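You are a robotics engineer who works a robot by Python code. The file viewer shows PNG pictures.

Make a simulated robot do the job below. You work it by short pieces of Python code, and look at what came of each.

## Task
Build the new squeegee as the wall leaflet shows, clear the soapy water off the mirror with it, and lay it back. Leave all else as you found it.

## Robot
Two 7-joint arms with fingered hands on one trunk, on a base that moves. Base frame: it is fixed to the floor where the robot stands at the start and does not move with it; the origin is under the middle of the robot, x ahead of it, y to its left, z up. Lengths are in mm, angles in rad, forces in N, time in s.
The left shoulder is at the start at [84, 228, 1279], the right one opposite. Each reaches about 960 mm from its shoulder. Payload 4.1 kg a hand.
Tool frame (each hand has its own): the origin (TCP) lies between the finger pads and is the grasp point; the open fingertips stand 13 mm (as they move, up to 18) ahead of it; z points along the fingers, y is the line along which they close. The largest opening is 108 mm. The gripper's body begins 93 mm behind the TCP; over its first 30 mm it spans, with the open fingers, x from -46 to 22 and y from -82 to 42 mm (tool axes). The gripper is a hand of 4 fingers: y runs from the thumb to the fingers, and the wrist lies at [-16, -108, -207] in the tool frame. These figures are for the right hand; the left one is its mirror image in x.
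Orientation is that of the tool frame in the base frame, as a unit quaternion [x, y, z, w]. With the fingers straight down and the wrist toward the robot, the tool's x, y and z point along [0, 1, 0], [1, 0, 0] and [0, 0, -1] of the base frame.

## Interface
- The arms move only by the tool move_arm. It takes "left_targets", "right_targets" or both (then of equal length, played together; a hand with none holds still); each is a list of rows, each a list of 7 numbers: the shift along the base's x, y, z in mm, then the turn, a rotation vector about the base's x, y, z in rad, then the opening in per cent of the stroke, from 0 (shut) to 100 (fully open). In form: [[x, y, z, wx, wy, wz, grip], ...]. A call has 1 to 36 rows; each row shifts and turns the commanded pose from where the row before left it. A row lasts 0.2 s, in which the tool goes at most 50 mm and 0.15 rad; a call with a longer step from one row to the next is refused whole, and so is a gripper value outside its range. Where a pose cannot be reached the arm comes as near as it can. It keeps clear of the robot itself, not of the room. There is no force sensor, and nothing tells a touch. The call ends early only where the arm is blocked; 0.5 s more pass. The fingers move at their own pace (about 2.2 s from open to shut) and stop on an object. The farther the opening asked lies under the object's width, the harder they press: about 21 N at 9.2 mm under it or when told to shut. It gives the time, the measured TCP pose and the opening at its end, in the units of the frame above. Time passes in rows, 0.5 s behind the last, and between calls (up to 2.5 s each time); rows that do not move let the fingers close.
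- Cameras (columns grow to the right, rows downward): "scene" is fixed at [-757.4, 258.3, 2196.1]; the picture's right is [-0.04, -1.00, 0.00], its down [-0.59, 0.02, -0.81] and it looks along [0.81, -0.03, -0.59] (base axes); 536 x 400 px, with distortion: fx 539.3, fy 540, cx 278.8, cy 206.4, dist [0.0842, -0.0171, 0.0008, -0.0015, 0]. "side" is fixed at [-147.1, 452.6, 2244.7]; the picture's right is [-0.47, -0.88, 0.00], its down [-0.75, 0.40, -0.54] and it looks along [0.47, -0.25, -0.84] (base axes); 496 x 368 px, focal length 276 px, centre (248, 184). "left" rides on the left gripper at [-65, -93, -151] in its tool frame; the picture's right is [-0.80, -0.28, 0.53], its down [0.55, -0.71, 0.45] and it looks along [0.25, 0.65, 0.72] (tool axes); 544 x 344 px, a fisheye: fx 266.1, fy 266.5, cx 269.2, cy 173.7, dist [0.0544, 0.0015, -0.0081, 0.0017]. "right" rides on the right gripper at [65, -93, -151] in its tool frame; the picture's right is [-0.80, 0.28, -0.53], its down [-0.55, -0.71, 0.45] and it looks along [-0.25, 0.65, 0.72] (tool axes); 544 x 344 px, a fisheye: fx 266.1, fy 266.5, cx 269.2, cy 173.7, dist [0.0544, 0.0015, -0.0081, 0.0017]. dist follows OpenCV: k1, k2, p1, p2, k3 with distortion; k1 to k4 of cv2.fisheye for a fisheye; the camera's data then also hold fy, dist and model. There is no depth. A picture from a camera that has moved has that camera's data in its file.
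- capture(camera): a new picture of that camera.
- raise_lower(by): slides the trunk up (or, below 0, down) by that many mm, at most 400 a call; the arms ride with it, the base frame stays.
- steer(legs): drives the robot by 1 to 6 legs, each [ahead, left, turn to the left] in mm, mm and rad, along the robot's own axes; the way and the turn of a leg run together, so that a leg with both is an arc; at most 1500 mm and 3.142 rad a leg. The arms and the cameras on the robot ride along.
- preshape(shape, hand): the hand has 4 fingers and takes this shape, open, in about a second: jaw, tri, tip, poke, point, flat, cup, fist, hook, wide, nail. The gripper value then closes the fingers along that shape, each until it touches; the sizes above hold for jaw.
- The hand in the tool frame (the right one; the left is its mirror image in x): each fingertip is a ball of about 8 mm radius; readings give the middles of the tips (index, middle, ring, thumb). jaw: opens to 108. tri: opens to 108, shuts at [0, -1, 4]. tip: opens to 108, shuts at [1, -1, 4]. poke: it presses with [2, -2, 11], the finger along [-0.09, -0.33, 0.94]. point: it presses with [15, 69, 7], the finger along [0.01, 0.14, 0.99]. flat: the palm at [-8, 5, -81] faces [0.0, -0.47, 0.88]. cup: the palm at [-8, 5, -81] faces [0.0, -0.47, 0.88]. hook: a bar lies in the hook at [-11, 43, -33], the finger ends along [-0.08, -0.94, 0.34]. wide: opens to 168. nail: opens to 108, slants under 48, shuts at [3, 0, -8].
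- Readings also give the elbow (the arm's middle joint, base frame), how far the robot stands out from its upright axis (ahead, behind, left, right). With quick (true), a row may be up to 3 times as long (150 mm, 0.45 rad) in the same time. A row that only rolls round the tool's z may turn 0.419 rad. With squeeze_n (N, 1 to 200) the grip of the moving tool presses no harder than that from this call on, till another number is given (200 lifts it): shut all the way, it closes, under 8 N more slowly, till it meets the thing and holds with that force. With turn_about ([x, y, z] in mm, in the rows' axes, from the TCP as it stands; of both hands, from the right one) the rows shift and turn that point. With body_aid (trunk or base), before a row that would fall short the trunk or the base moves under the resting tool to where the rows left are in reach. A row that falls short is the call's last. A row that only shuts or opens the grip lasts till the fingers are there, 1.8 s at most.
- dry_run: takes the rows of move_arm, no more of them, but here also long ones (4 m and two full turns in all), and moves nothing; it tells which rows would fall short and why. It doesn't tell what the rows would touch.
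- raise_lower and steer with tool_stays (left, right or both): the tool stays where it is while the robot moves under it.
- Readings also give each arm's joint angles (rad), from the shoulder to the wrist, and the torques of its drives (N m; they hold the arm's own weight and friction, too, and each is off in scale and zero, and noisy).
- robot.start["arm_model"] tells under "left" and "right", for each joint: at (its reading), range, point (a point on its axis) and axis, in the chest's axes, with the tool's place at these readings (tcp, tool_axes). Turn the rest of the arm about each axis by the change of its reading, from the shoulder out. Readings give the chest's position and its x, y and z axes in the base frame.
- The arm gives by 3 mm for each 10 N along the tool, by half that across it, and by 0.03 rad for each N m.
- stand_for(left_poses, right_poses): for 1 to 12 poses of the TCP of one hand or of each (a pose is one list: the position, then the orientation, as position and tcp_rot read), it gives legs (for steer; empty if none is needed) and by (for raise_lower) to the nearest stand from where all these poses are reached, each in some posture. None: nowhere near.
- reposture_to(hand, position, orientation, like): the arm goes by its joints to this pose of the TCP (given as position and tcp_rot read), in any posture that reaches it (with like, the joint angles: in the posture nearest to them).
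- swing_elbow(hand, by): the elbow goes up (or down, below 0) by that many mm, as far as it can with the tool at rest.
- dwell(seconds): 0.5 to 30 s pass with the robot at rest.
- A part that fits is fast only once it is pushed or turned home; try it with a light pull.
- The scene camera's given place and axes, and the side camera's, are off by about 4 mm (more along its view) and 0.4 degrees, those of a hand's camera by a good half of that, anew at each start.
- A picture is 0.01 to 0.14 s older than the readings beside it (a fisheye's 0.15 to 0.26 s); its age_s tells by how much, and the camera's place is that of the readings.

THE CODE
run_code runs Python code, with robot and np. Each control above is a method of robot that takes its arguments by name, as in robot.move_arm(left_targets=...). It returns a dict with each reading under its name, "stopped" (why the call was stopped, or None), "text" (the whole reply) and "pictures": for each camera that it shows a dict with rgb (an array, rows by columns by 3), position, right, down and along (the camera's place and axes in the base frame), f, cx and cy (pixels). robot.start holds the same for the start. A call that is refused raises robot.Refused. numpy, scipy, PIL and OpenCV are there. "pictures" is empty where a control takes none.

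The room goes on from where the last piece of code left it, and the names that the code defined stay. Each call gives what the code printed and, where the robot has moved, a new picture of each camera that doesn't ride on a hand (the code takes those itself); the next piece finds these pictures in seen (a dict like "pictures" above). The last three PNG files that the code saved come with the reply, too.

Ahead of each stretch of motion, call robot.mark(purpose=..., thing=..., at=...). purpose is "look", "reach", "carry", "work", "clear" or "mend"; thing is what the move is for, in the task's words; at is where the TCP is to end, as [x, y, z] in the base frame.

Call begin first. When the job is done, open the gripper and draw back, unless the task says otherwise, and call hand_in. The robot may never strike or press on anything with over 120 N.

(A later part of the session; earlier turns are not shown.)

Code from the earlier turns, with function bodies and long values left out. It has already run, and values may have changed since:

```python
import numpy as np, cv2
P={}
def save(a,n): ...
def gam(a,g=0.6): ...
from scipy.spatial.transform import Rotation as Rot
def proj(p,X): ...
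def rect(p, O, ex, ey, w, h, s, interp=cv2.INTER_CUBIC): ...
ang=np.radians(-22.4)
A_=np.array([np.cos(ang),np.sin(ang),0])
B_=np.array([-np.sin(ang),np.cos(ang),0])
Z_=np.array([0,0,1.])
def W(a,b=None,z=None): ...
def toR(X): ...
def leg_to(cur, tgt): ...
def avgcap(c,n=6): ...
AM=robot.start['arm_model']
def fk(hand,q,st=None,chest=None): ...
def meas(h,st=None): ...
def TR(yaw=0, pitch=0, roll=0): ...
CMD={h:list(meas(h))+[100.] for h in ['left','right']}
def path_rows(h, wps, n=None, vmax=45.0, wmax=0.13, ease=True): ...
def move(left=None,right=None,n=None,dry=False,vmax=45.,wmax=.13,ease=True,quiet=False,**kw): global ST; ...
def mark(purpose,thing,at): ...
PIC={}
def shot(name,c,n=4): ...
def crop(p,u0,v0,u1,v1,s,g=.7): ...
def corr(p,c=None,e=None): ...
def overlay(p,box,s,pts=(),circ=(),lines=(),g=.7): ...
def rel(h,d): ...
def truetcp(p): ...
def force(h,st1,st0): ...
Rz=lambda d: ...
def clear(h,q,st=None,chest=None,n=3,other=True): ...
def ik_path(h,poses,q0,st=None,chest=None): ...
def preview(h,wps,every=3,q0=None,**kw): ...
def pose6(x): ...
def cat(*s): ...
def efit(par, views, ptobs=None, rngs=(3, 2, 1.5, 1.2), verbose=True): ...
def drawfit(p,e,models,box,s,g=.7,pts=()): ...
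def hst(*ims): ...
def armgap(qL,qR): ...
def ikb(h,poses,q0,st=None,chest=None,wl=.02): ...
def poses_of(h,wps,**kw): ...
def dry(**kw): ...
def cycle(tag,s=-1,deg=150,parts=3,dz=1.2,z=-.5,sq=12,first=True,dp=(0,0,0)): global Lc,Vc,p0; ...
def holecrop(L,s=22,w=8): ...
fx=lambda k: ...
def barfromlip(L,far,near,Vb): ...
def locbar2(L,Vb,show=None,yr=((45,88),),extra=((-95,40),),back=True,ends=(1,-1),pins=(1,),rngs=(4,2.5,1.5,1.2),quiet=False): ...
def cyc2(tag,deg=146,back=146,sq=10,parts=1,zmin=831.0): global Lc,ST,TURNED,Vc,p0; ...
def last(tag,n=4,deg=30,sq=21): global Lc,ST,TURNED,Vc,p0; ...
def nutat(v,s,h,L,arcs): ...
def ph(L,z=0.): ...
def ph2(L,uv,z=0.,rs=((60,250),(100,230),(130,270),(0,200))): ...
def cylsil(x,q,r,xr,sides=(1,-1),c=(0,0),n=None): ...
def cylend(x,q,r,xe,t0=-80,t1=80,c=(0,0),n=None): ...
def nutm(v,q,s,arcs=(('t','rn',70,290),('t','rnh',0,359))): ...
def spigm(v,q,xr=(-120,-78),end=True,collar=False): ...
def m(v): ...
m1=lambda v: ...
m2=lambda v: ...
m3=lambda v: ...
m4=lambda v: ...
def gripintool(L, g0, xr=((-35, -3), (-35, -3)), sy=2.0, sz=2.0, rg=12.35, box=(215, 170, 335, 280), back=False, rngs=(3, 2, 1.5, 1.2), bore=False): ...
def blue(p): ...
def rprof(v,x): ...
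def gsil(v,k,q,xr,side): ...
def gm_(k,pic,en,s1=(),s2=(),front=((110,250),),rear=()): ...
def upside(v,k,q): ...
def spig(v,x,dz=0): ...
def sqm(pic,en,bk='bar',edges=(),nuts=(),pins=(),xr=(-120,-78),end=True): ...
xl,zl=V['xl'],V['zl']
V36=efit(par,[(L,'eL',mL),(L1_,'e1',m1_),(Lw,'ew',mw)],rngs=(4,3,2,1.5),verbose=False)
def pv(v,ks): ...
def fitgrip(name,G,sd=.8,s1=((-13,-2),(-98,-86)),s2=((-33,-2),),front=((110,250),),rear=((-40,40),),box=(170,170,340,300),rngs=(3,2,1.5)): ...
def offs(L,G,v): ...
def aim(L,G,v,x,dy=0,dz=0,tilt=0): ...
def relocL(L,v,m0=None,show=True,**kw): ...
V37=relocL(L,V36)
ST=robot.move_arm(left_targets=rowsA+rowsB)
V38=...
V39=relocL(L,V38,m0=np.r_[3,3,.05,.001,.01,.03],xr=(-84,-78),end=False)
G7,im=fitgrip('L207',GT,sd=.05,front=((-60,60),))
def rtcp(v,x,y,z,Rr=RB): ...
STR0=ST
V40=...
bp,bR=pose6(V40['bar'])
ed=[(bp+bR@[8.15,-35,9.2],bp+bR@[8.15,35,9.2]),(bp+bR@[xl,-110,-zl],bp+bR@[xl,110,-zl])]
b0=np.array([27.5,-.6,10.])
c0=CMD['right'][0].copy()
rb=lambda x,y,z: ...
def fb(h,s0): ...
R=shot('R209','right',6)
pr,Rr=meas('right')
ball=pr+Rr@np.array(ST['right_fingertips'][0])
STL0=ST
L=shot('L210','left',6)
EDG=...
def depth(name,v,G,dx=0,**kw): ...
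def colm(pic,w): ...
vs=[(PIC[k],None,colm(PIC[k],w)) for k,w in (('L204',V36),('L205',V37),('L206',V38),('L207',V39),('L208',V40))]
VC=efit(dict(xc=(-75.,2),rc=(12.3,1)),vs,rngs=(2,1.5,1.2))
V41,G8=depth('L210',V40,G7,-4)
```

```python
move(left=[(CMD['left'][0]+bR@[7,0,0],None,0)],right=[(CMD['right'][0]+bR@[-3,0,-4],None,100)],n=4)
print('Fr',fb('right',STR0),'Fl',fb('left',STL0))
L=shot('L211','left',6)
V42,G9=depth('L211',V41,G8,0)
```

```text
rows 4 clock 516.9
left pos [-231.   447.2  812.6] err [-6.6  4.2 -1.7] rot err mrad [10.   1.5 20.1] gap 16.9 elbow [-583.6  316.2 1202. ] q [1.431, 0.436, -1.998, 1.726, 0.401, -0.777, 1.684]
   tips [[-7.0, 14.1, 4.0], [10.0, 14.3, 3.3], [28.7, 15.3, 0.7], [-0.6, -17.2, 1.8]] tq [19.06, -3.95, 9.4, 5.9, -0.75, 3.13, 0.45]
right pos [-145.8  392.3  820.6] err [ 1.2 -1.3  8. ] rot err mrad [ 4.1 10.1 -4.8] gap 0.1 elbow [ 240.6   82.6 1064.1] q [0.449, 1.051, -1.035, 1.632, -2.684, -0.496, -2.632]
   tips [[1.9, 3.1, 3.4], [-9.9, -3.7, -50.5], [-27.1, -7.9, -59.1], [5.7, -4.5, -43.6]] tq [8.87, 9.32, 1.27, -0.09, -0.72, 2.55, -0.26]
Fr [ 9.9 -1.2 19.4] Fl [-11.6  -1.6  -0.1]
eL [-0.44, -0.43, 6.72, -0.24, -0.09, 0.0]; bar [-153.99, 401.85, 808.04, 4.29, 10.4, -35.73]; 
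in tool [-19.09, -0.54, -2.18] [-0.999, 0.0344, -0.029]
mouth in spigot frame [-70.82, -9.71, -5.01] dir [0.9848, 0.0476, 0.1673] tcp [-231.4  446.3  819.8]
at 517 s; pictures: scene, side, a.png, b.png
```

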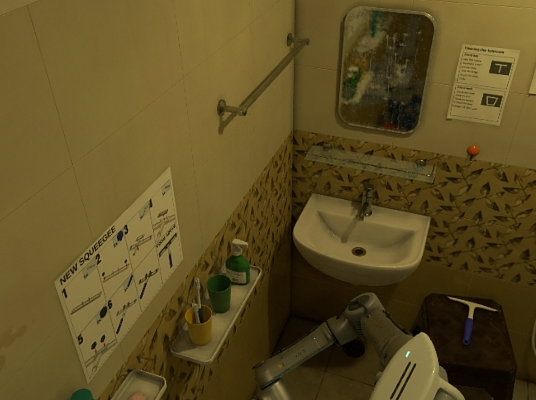

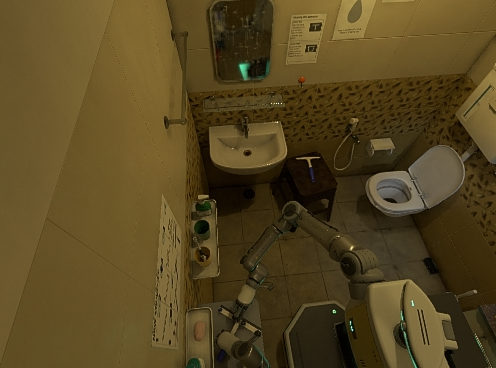

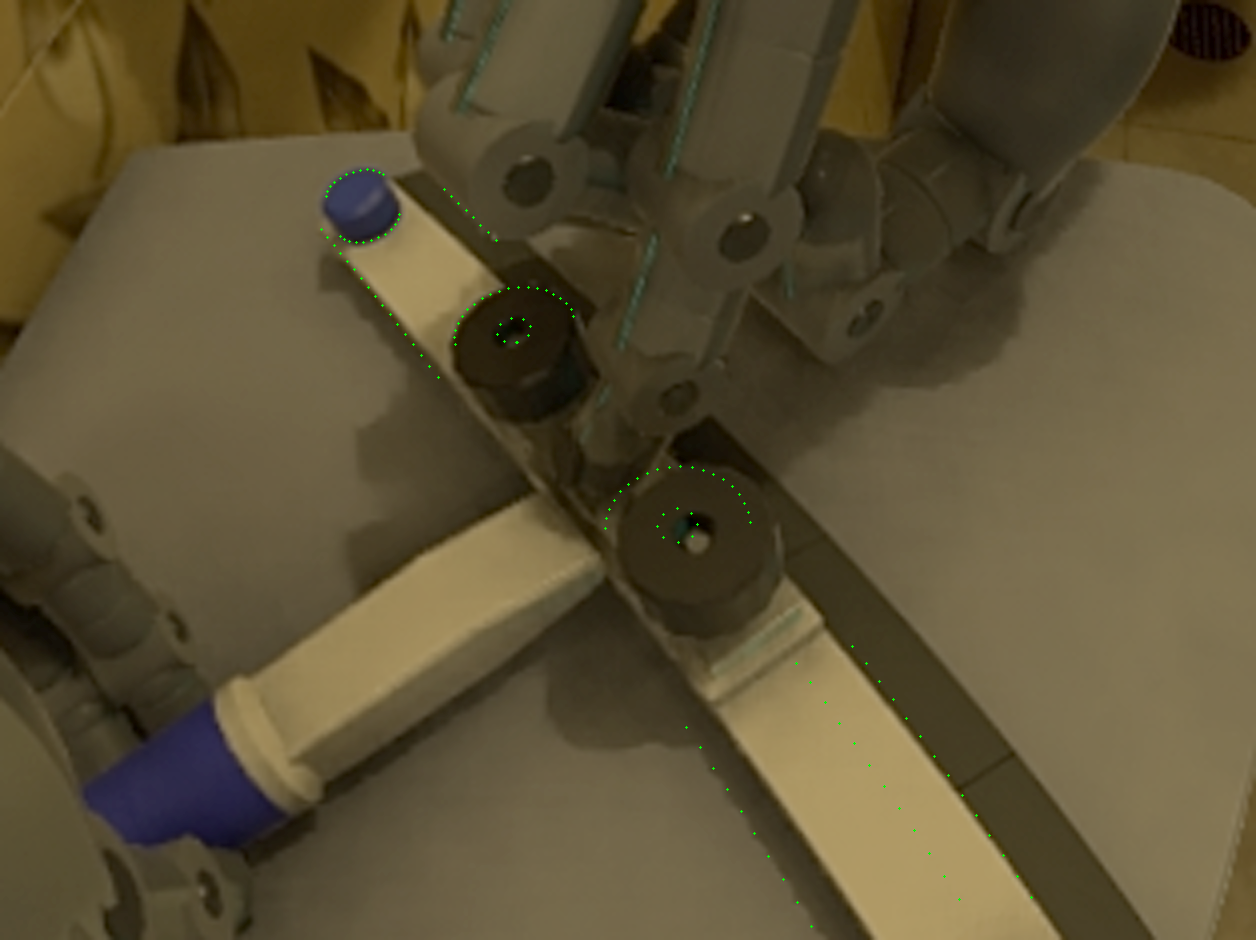

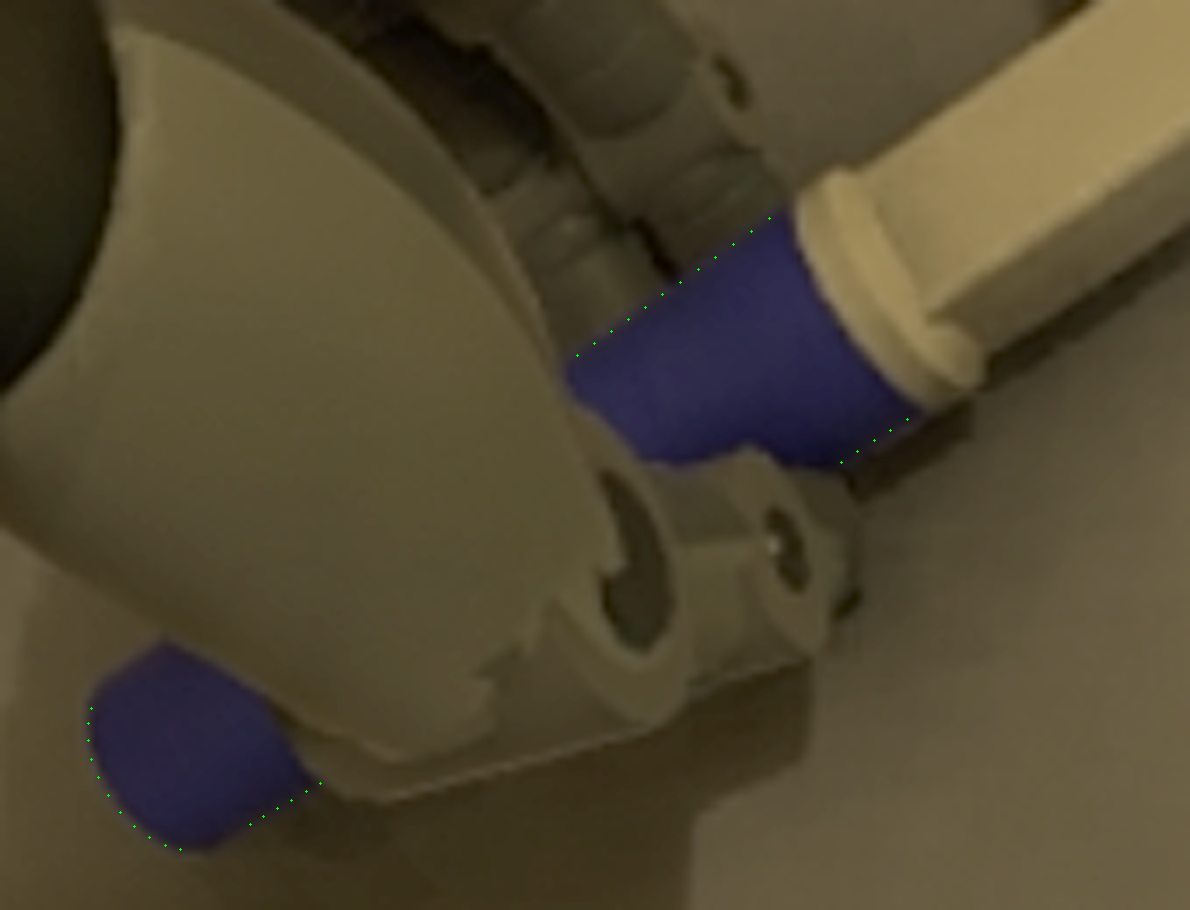

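```python
PIC['L211'].pop('e')
mark('work','try the blue grip with a light pull',CMD['left'][0]+bR@[-17,0,0])
move(left=[(CMD['left'][0]+bR@[-17,0,0],None,0)],right=[(CMD['right'][0]+bR@[6,0,1],None,100)],n=6)
print('Fr',fb('right',STR0),'Fl',fb('left',STL0))
L=shot('L212','left',6)
save(hst(crop(PIC['L211'],170,120,400,300,3),crop(L,170,120,400,300,3)),'a.png');save(crop(L,170,170,340,300,7),'b.png')
```

```text
rows 6 clock 518.6
left pos [-235.4  450.9  813.8] err [ 2.9 -1.8 -0.6] rot err mrad [ 0.7 -7.3 11.3] gap 16.7 elbow [-589.7  315.3 1202.5] q [1.426, 0.456, -1.997, 1.723, 0.4, -0.747, 1.669]
   tips [[-9.0, 14.5, 3.1], [10.0, 14.3, 3.3], [26.5, 14.5, -0.5], [-0.6, -17.2, 1.8]] tq [20.89, 9.48, 4.77, -3.0, -0.12, -1.63, -0.24]
right pos [-143.6  390.   819.7] err [-1.4 -0.1  6.1] rot err mrad [ 3.5 10.9 -2.3] gap 0.1 elbow [ 243.2   79.7 1063.7] q [0.443, 1.052, -1.035, 1.632, -2.686, -0.499, -2.635]
   tips [[0.2, 8.1, 5.2], [-9.9, -3.7, -50.5], [-27.1, -7.9, -59.1], [5.7, -4.5, -43.6]] tq [8.34, 14.28, 2.85, 0.66, -0.26, 1.28, -0.15]
Fr [-2.3 -1.2 10.6] Fl [ 8.4 -3.   0.1]
at 519 s; pictures: scene, side, a.png, b.png
```

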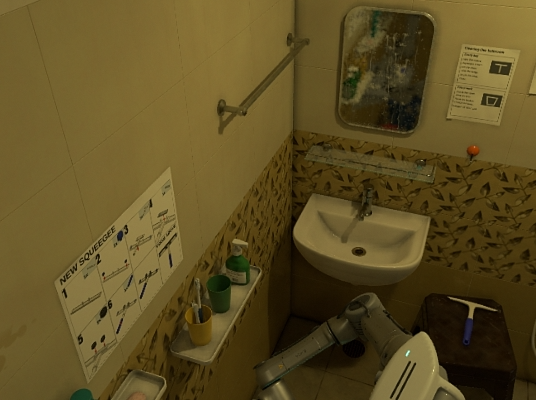

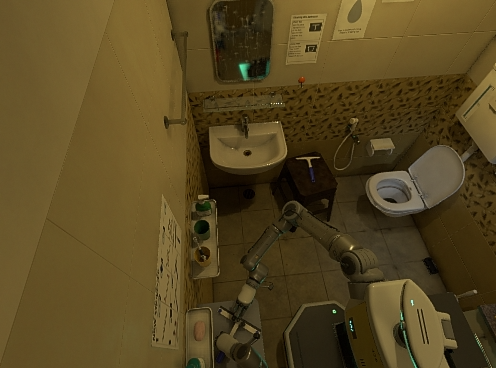

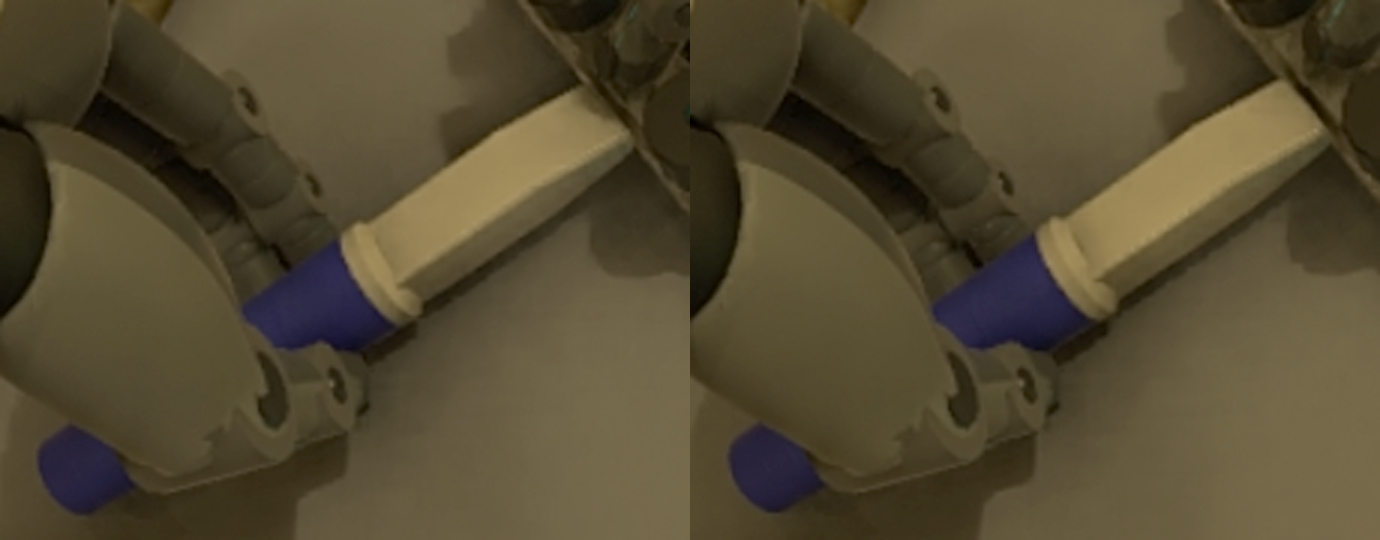

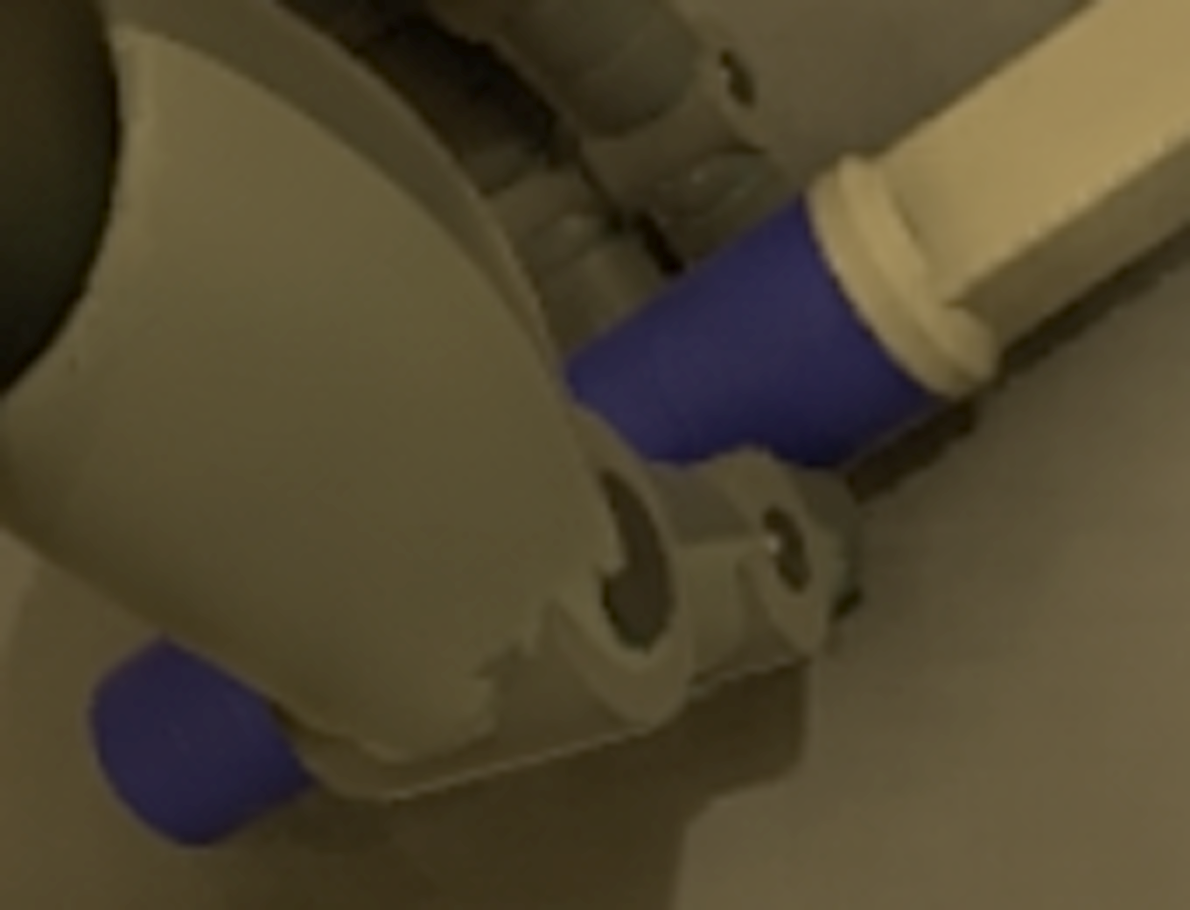

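```python
Sc=avgcap('scene',24);Sd=avgcap('side',24);PIC['SC0']=Sc;PIC['SD0']=Sd
f=lambda p:gam(rect(p,W(1110,450,1690),-B_,-Z_,400,560,2),.7)
save(hst(f(Sc),f(Sd)),'a.png')
save(gam(rect(Sc,W(1120,30,1620),-B_,-Z_,330,420,3),.8),'b.png')
cm=W(1110,250,1410);res=[]
for k,p in PIC.items():
    if 'hand' not in p: continue
    q=corr(p);d=cm-q['position']
    if d@q['along']<=0: continue
    uv=proj(q,cm)
    if 20<uv[0]<524 and 15<uv[1]<330:
        J=np.stack([proj(q,cm+B_)-uv,proj(q,cm+Z_)-uv]);res.append((round(float(np.sqrt(abs(np.linalg.det(J)))),2),k,uv.round()))
print(sorted(res,key=lambda r:-r[0])[:8]); print(type(P), P.keys() if isinstance(P,dict) else None)
```

```text
[]
<class 'dict'> dict_keys(['scene', 'side', 'left', 'right'])
at 519 s; pictures: a.png, b.png
```

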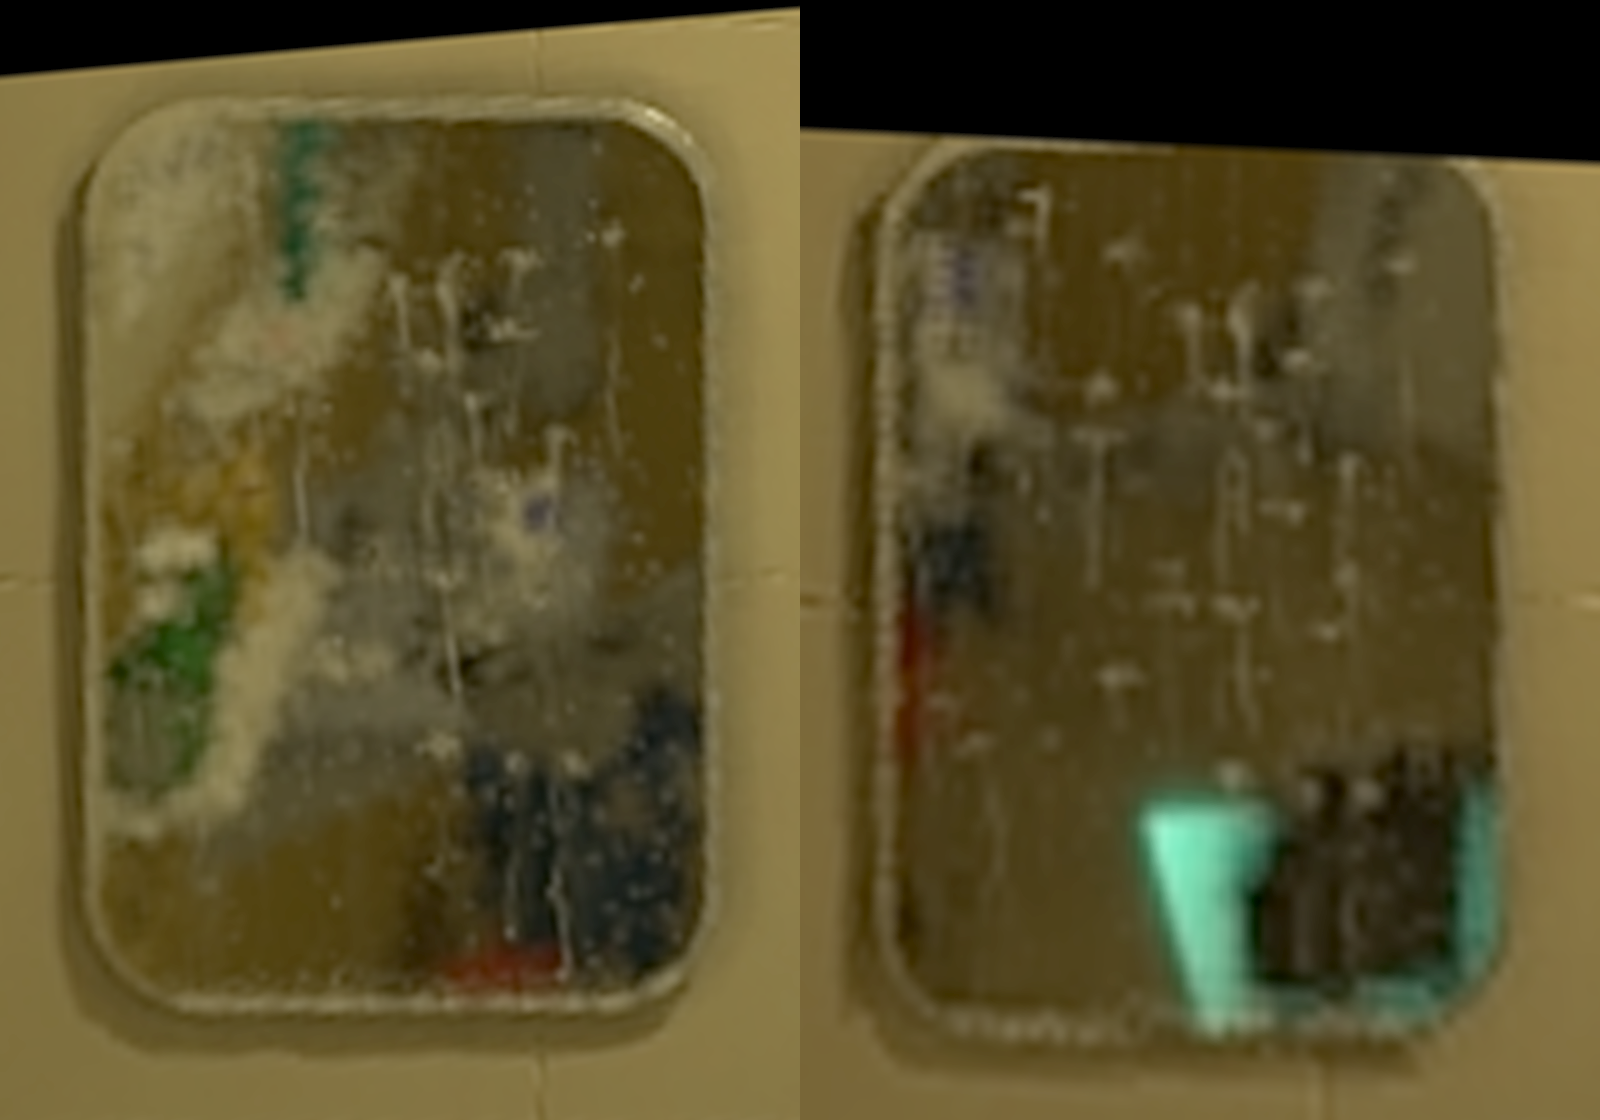

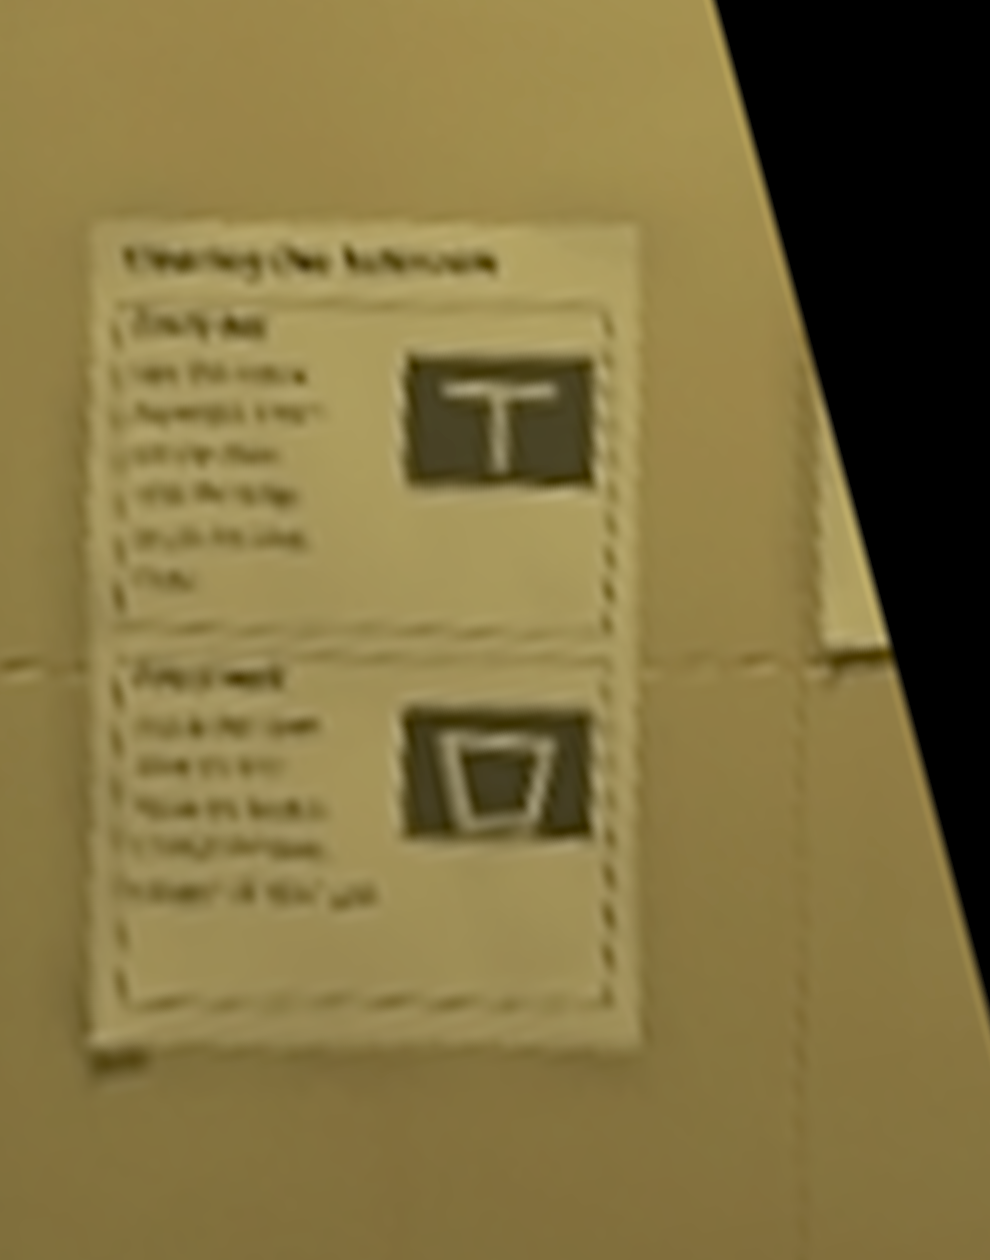

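```python
V42=relocL(PIC['L212'],{**V41,'bar':V41['bar']+np.r_[toR(bR@[0,0,0]),0,0,0]},m0=np.r_[3,3,.5,.005,.01,.03],xr=None,edges=EDG)
L=PIC['L212'];tp,Rt=truetcp(L);p_,R_=pose6(V42['bar']);SQ=(Rt.T@(p_-tp),Rt.T@R_);print(SQ)
LIP=np.array([xl,0,-zl])
def barR(th,yaw=0,roll=0):
    t=np.radians(th);x=np.sin(t)*A_+np.cos(t)*Z_;z=-np.cos(t)*A_+np.sin(t)*Z_
    return Rot.from_rotvec(Z_*np.radians(yaw)).as_matrix()@Rot.from_rotvec(A_*np.radians(roll)).as_matrix()@np.stack([x,B_,z],1)
def sqpose(a,b,z,th,yaw=0,roll=0,S=None):
    S=S or SQ;Rb=barR(th,yaw,roll);Rt=Rb@S[1].T;pb=W(a,b,z)-Rb@LIP;return pb-Rt@S[0],Rt
def chest(a,b,hd,dz): return W(a,b,1244+dz),Rz(hd+np.degrees(ang) if abs(ang)<3.2 else hd+ang)
print(ang,AM['left']['range'],chest(-300,-150,90.8,0))
print(np.round(ST['left_joint angles'],2))
```

```text
eL [0.09, -0.04, 0.97, 0.01, -0.01, -0.0]; bar [-158.67, 397.22, 808.12, 0.34, 0.62, -34.13]; 
(array([-94.1,   2.3,   1.5]), array([[-1.,  0.,  0.],
       [ 0.,  1.,  0.],
       [-0.,  0., -1.]]))
-0.3909537524467298 [[-1.15192, 2.96706], [-0.40143, 2.56563], [-2.56563, 2.56563], [0.03491, 2.51327], [-2.86234, 2.86234], [-2.00713, 2.00713], [-3.00197, 3.00197]] (array([-334.5,  -24.4, 1244. ]), array([[ 0.4, -0.9,  0. ],
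       [ 0.9,  0.4,  0. ],
       [ 0. ,  0. ,  1. ]]))
[ 1.4  0.5 -2.   1.7  0.4 -0.8  1.7]
at 519 s; pictures: a.png
```

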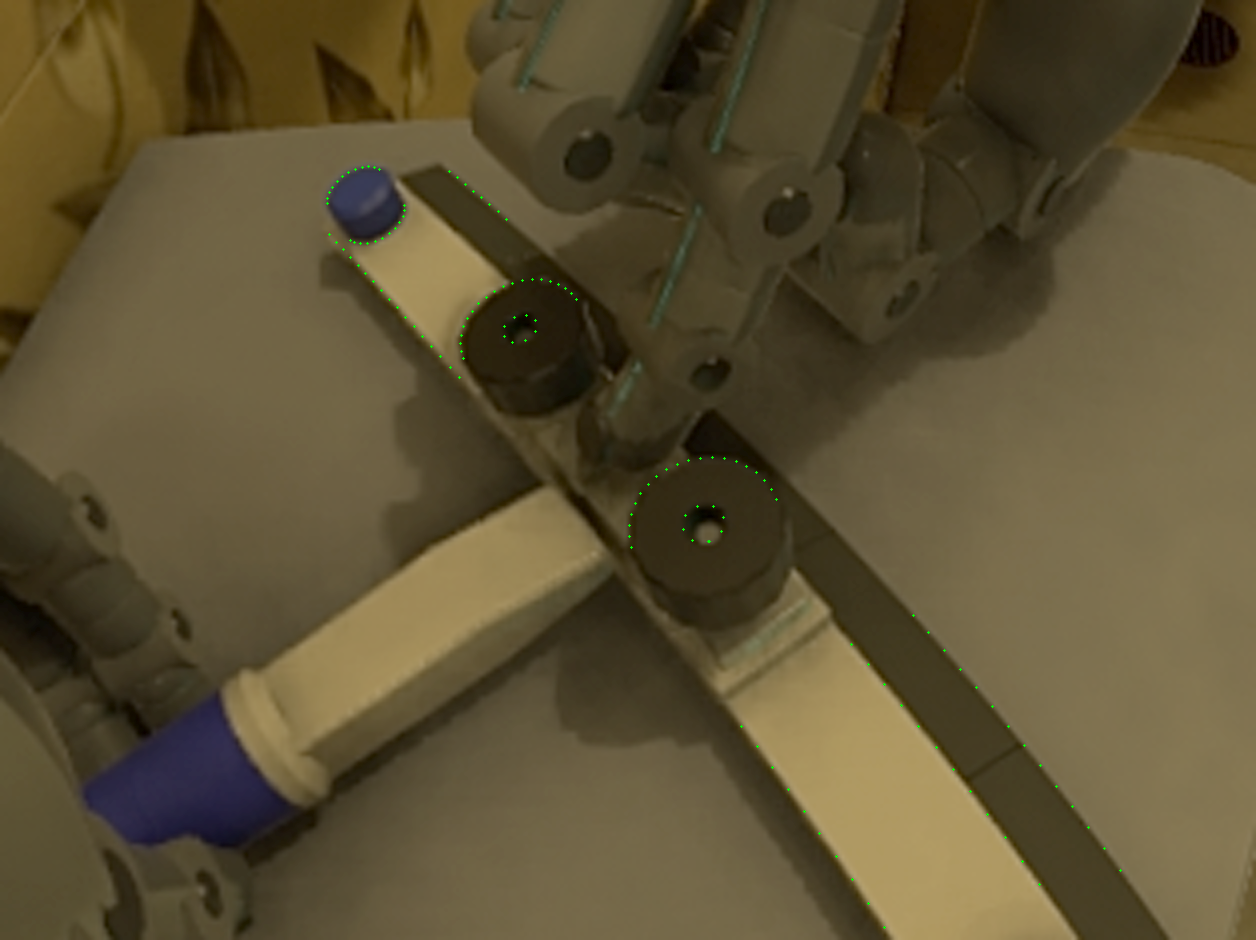

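```python
import time
limL=np.array(AM['left']['range'])
def strokes(tht=38,thb=50):
    zs=np.linspace(1625,1192,4);th=np.linspace(tht,thb,4)
    return [sqpose(1108,290,z,t) for z,t in zip(zs,th)]+[sqpose(1108,210,z,t) for z,t in zip(zs[::-1],th[::-1])]
rng_=np.random.default_rng(0)
def evalstand(a,b,hd,dz,seeds,ps):
    ch=chest(a,b,hd,dz);best=[]
    for q0 in seeds:
        o=ikb('left',[ps[0]]*3+ps[1:],q0,chest=ch)[2:]
        if max(e for q,e in o)>.004: continue
        mg=min(np.minimum(q-limL[:,0],limL[:,1]-q).min() for q,e in o);cl=min(clear('left',q,chest=ch,n=1)[0] for q,e in o)
        best.append((round(mg,2),cl,o[0][0].round(2).tolist(),o[3][0].round(2).tolist()))
    return best
t0=time.time();ps=strokes()
seeds=[np.array(ST['left_joint angles']),np.array([1.,.5,-1.,1.5,0.,-.8,1.]),np.array([1.,.3,-.5,1.5,1.5,-1.,0.])]
for a,b,hd,dz in [(250,-100,0,190),(250,-100,30,190),(300,-150,45,190),(200,-50,20,190),(150,0,0,190),(350,-250,45,190)]:
    print((a,b,hd,dz))
    for r in evalstand(a,b,hd,dz,seeds,ps): print('   ',r)
print(time.time()-t0)
```

```text
(250, -100, 0, 190)
    (np.float64(0.12), (26, 'upper', 'rail'), [1.73, 1.2, -1.43, 1.71, 0.86, -1.63, 2.67], [0.88, 0.91, -1.14, 1.6, 0.33, -1.55, 2.73])
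    (np.float64(0.26), (92, 'palm', 'glass'), [1.26, 0.22, 0.25, 1.4, -0.64, -1.75, 1.44], [0.62, 0.02, 0.2, 1.38, -0.71, -1.34, 1.69])
    (np.float64(0.23), (92, 'palm', 'glass'), [1.25, 0.26, 0.2, 1.41, -0.59, -1.77, 1.48], [0.61, 0.04, 0.16, 1.38, -0.68, -1.36, 1.72])
(250, -100, 30, 190)
    (np.float64(0.31), (92, 'palm', 'glass'), [1.88, 0.38, -1.42, 1.06, 0.89, -1.36, 2.48], [1.36, 0.17, -1.6, 0.94, 0.57, -1.2, 2.68])
    (np.float64(0.28), (92, 'palm', 'glass'), [1.61, 0.08, -0.57, 0.88, 0.12, -1.54, 2.05], [1.09, -0.03, -0.85, 0.77, -0.07, -1.25, 2.27])
    (np.float64(0.32), (92, 'palm', 'glass'), [1.63, 0.14, -0.7, 0.91, 0.24, -1.54, 2.11], [1.12, 0.02, -0.98, 0.8, 0.05, -1.26, 2.34])
(300, -150, 45, 190)
    (np.float64(0.27), (92, 'palm', 'glass'), [1.95, 0.16, -1.39, 0.91, 0.95, -1.22, 2.38], [1.45, -0.06, -1.73, 0.78, 0.68, -1.02, 2.61])
    (np.float64(0.2), (92, 'palm', 'glass'), [1.74, -0.06, -0.68, 0.75, 0.3, -1.38, 2.04], [1.24, -0.16, -1.17, 0.65, 0.2, -1.09, 2.32])
    (np.float64(0.2), (92, 'palm', 'glass'), [1.75, -0.03, -0.76, 0.77, 0.38, -1.38, 2.08], [1.25, -0.15, -1.21, 0.65, 0.24, -1.09, 2.34])
(200, -50, 20, 190)
    (np.float64(0.3), (89, 'elbow', 'rail'), [1.86, 0.44, -1.45, 1.01, 0.88, -1.42, 2.51], [1.32, 0.23, -1.55, 0.89, 0.57, -1.26, 2.69])
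    (np.float64(0.32), (92, 'palm', 'glass'), [1.61, 0.16, -0.59, 0.82, 0.09, -1.56, 2.09], [1.1, 0.04, -0.82, 0.72, -0.06, -1.29, 2.33])
    (np.float64(0.36), (92, 'palm', 'glass'), [1.63, 0.22, -0.74, 0.86, 0.24, -1.57, 2.17], [1.13, 0.09, -0.97, 0.76, 0.08, -1.3, 2.4])
(150, 0, 0, 190)
    (np.float64(0.26), (47, 'upper', 'rail'), [1.78, 0.81, -1.48, 1.23, 0.85, -1.56, 2.61], [1.13, 0.58, -1.31, 1.11, 0.44, -1.44, 2.72])
    (np.float64(0.28), (92, 'palm', 'glass'), [1.42, 0.39, -0.36, 1.0, -0.15, -1.71, 2.0], [0.89, 0.25, -0.46, 0.94, -0.27, -1.43, 2.25])
    (np.float64(0.24), (92, 'palm', 'glass'), [1.44, 0.47, -0.52, 1.04, 0.02, -1.74, 2.09], [0.92, 0.33, -0.64, 0.97, -0.12, -1.46, 2.34])
(350, -250, 45, 190)
    (np.float64(0.33), (92, 'palm', 'glass'), [1.87, 0.4, -1.4, 1.1, 0.94, -1.17, 2.34], [1.4, 0.2, -1.69, 0.99, 0.59, -0.99, 2.6])
    (np.float64(0.33), (92, 'palm', 'glass'), [1.59, 0.09, -0.55, 0.95, 0.24, -1.41, 1.89], [1.07, -0.01, -0.85, 0.84, -0.01, -1.09, 2.08])
    (np.float64(0.35), (92, 'palm', 'glass'), [1.6, 0.12, -0.61, 0.96, 0.3, -1.41, 1.93], [1.08, 0.01, -0.92, 0.85, 0.04, -1.1, 2.12])
10.404430866241455
at 519 s; pictures: none, as the robot has not moved
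```

```python
im=gam(rect(P['side'],W(1130,600,0),-B_,-A_,1500,1800,.55),.6).copy()
im2=gam(rect(Sd,W(1130,600,0),-B_,-A_,1500,1800,.55),.6).copy()
f=lambda a,b:(int((600-b)*.55),int((1130-a)*.55))
for I in (im,im2):
    for a,b,hd in ((250,-120,28),(0,0,22.4),(-300,-150,90.8)):
        cv2.circle(I,f(a,b),int(300*.55),(0,255,0),1);cv2.line(I,f(a,b),f(a+300*np.cos(np.radians(hd)),b+300*np.sin(np.radians(hd))),(0,255,0),1)
    cv2.rectangle(I,f(590,10),f(1060,-480),(255,0,0),1)
save(hst(im,im2),'a.png');print(robot.start['stands out'])
```

```text
[628.0, 289.0, 521.0, 655.0]
at 519 s; pictures: a.png
```

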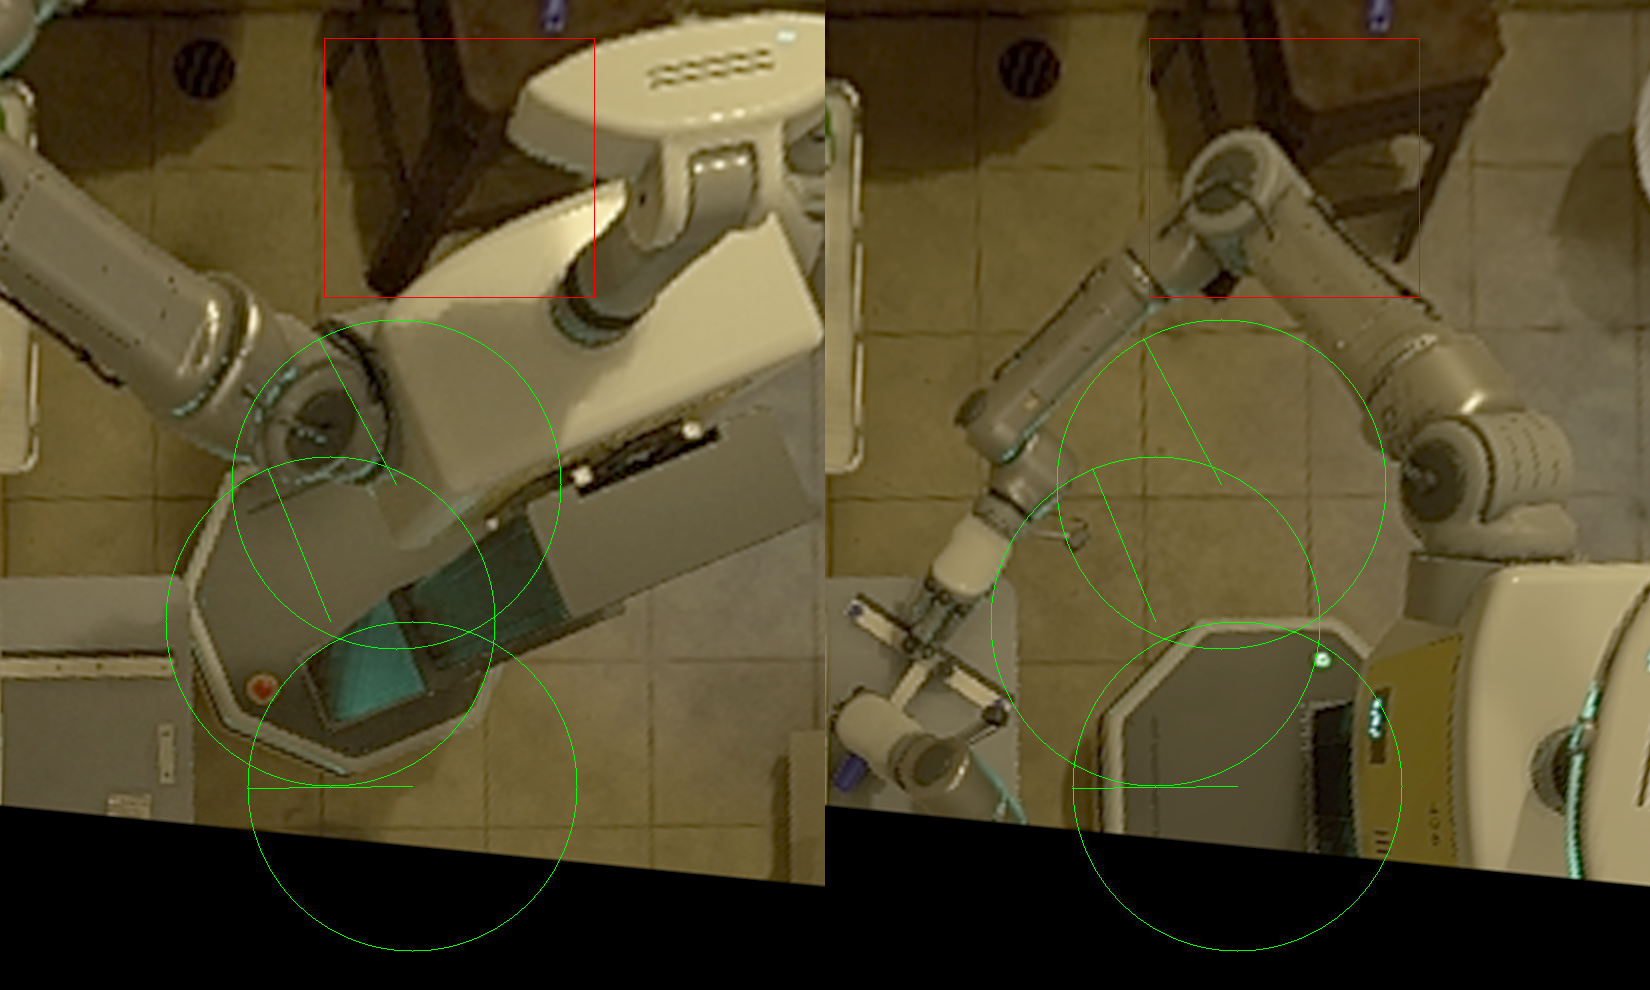

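```python
STAND=(205,-90,24)
def rf(ah,le,z,ch=None):
    c,C=ch or (np.array(ST['chest position']),Rz(np.degrees(ST['robot x, y, heading'][2])));v=c+C@[ah,le,0];v[2]=z;return v
CARR=TR(5)@Rot.from_rotvec([0,np.radians(-15),0]).as_matrix()
print('blade dir',toR(CARR@[-1,0,0]))
wl=[(rel('left',(0,0,45)),None,0),(rel('left',(-35,-60,85)),TR(-25),0),(rf(440,130,950),CARR,0)]
wr=[(rel('right',(3,-3,35)),None,100),(rel('right',(70,-60,75)),TR(52,-50),100),(rf(340,-330,950),TR(45,-50),100)]
oL=preview('left',wl,every=2);oR=preview('right',wr,every=2)
n=max(len(oL),len(oR));oL=ik_path('left',poses_of('left',path_rows('left',wl,n)[0]),ST['left_joint angles']) if False else oL
print(len(oL),len(oR),[armgap(oL[min(i,len(oL)-1)][0],oR[min(i,len(oR)-1)][0])[0] for i in range(0,n,2)])
print(dry(left=wl),dry(right=wr))
qLc,qRc=oL[-1][0],oR[-1][0]
cur=ST['robot x, y, heading'];tgt=[*W(STAND[0],STAND[1],0)[:2],np.radians(STAND[2])+ang];leg=leg_to(cur,tgt);print(leg)
def along(cur,leg,t):
    th=leg[2]*t;Vm=np.array([[np.sin(th),-(1-np.cos(th))],[1-np.cos(th),np.sin(th)]])/th if abs(th)>1e-6 else np.eye(2)
    d=Rz(np.degrees(cur[2]))[:2,:2]@Vm@np.array(leg[:2])*t;return cur[0]+d[0],cur[1]+d[1],cur[2]+th
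for t in np.linspace(0,1,6):
    x,y,h=along(cur,leg,t);ch=(np.array([x,y,1244+180]),Rz(np.degrees(h)));tl,Rl,Pl,_=fk('left',qLc,chest=ch)
    ends=[toR(tl+Rl@(SQ[0]+SQ[1]@[22,s*110,0])).round() for s in(1,-1)]
    print(toR(np.array([x,y,0])).round(),clear('left',qLc,chest=ch,n=1),clear('right',qRc,chest=ch,n=1),ends)
```

```text
blade dir [1.  0.1 0.3]
0 [1.47, 0.47, -2.0, 1.75, 0.45, -0.73, 1.65] err 0.000 [-589.  316. 1223.] [(61, 'flange', 'soapshelf'), (68, 'wrist', 'soapshelf'), (70, 'palm', 'soapshelf')]
2 [1.53, 0.58, -1.96, 2.0, 0.47, -0.92, 1.78] err 0.000 [-622.  312. 1259.] [(56, 'palm', 'soapshelf'), (74, 'flange', 'soapshelf'), (88, 'palm', 'bottle')]
4 [1.47, 0.77, -1.94, 2.28, 0.37, -1.13, 2.01] err 0.000 [-692.  288. 1259.] [(86, 'palm', 'soapshelf'), (111, 'palm', 'bottle'), (127, 'flange', 'soapshelf')]
6 [1.37, 0.98, -1.94, 2.5, 0.25, -1.26, 2.2] err 0.000 [-770.  241. 1253.] [(133, 'palm', 'soapshelf'), (157, 'palm', 'bottle'), (162, 'palm', 'tap')]
8 [1.37, 1.13, -2.02, 2.51, 0.15, -1.27, 2.34] err 0.173 [-810.  204. 1270.] [(135, 'palm', 'tap'), (158, 'palm', 'soapshelf'), (183, 'palm', 'bottle')]
0 [0.46, 1.08, -1.04, 1.66, -2.68, -0.48, -2.62] err 0.000 [ 251.   80. 1075.] [(47, 'flange', 'table'), (51, 'palm', 'table'), (65, 'cam', 'table')]
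2 [0.36, 1.24, -0.96, 1.82, -2.59, -0.48, -2.66] err 0.000 [ 286.   38. 1116.] [(102, 'flange', 'table'), (102, 'palm', 'table'), (113, 'palm', 'cupshelf')]
4 [0.14, 1.43, -0.84, 1.95, -2.47, -0.57, -2.77] err 0.000 [ 313.  -21. 1170.] [(148, 'palm', 'table'), (157, 'palm', 'cupshelf'), (165, 'flange', 'table')]
6 [-0.11, 1.62, -0.75, 2.03, -2.32, -0.75, -2.91] err 0.000 [ 324.  -64. 1239.] [(209, 'palm', 'table'), (222, 'palm', 'cupshelf'), (238, 'flange', 'table')]
8 [-0.26, 1.75, -0.75, 2.06, -2.23, -0.92, -3.0] err 0.000 [ 321.  -72. 1286.] [(251, 'palm', 'table'), (263, 'palm', 'cupshelf'), (284, 'flange', 'table')]
9 9 [(121, 'palm', 'palm'), (177, 'cam', 'palm'), (269, 'cam', 'palm'), (375, 'cam', 'palm'), (454, 'cam', 'palm')]
every row is in reach every row is in reach
[341.0110868160662, -418.4447640084702, -1.1660747319680906]
[-301. -148.    0.] [(182, 'palm', 'bottle')] [(290, 'palm', 'cups')] [array([-374.,  462., 1152.]), array([-333.,  247., 1140.])]
[-211.  -89.    0.] [(47, 'palm', 'bottle')] [(326, 'palm', 'cups')] [array([-140.,  522., 1152.]), array([-151.,  302., 1140.])]
[-110.  -53.    0.] [(24, 'elbow', 'lwall')] [(394, 'wrist', 'basin')] [array([ 100.,  526., 1152.]), array([  39.,  314., 1140.])]
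[ -3. -40.   0.] [(-34, 'elbow', 'lwall')] [(396, 'wrist', 'basin')] [array([ 335.,  474., 1152.]), array([ 227.,  282., 1140.])]
[104. -53.   0.] [(-47, 'elbow', 'lwall')] [(395, 'palm', 'basin')] [array([ 552.,  369., 1152.]), array([ 402.,  208., 1140.])]
[205. -90.   0.] [(-7, 'elbow', 'lwall')] [(419, 'wrist', 'fwall')] [array([ 738.,  217., 1152.]), array([ 556.,   94., 1140.])]
at 519 s; pictures: scene, side
```

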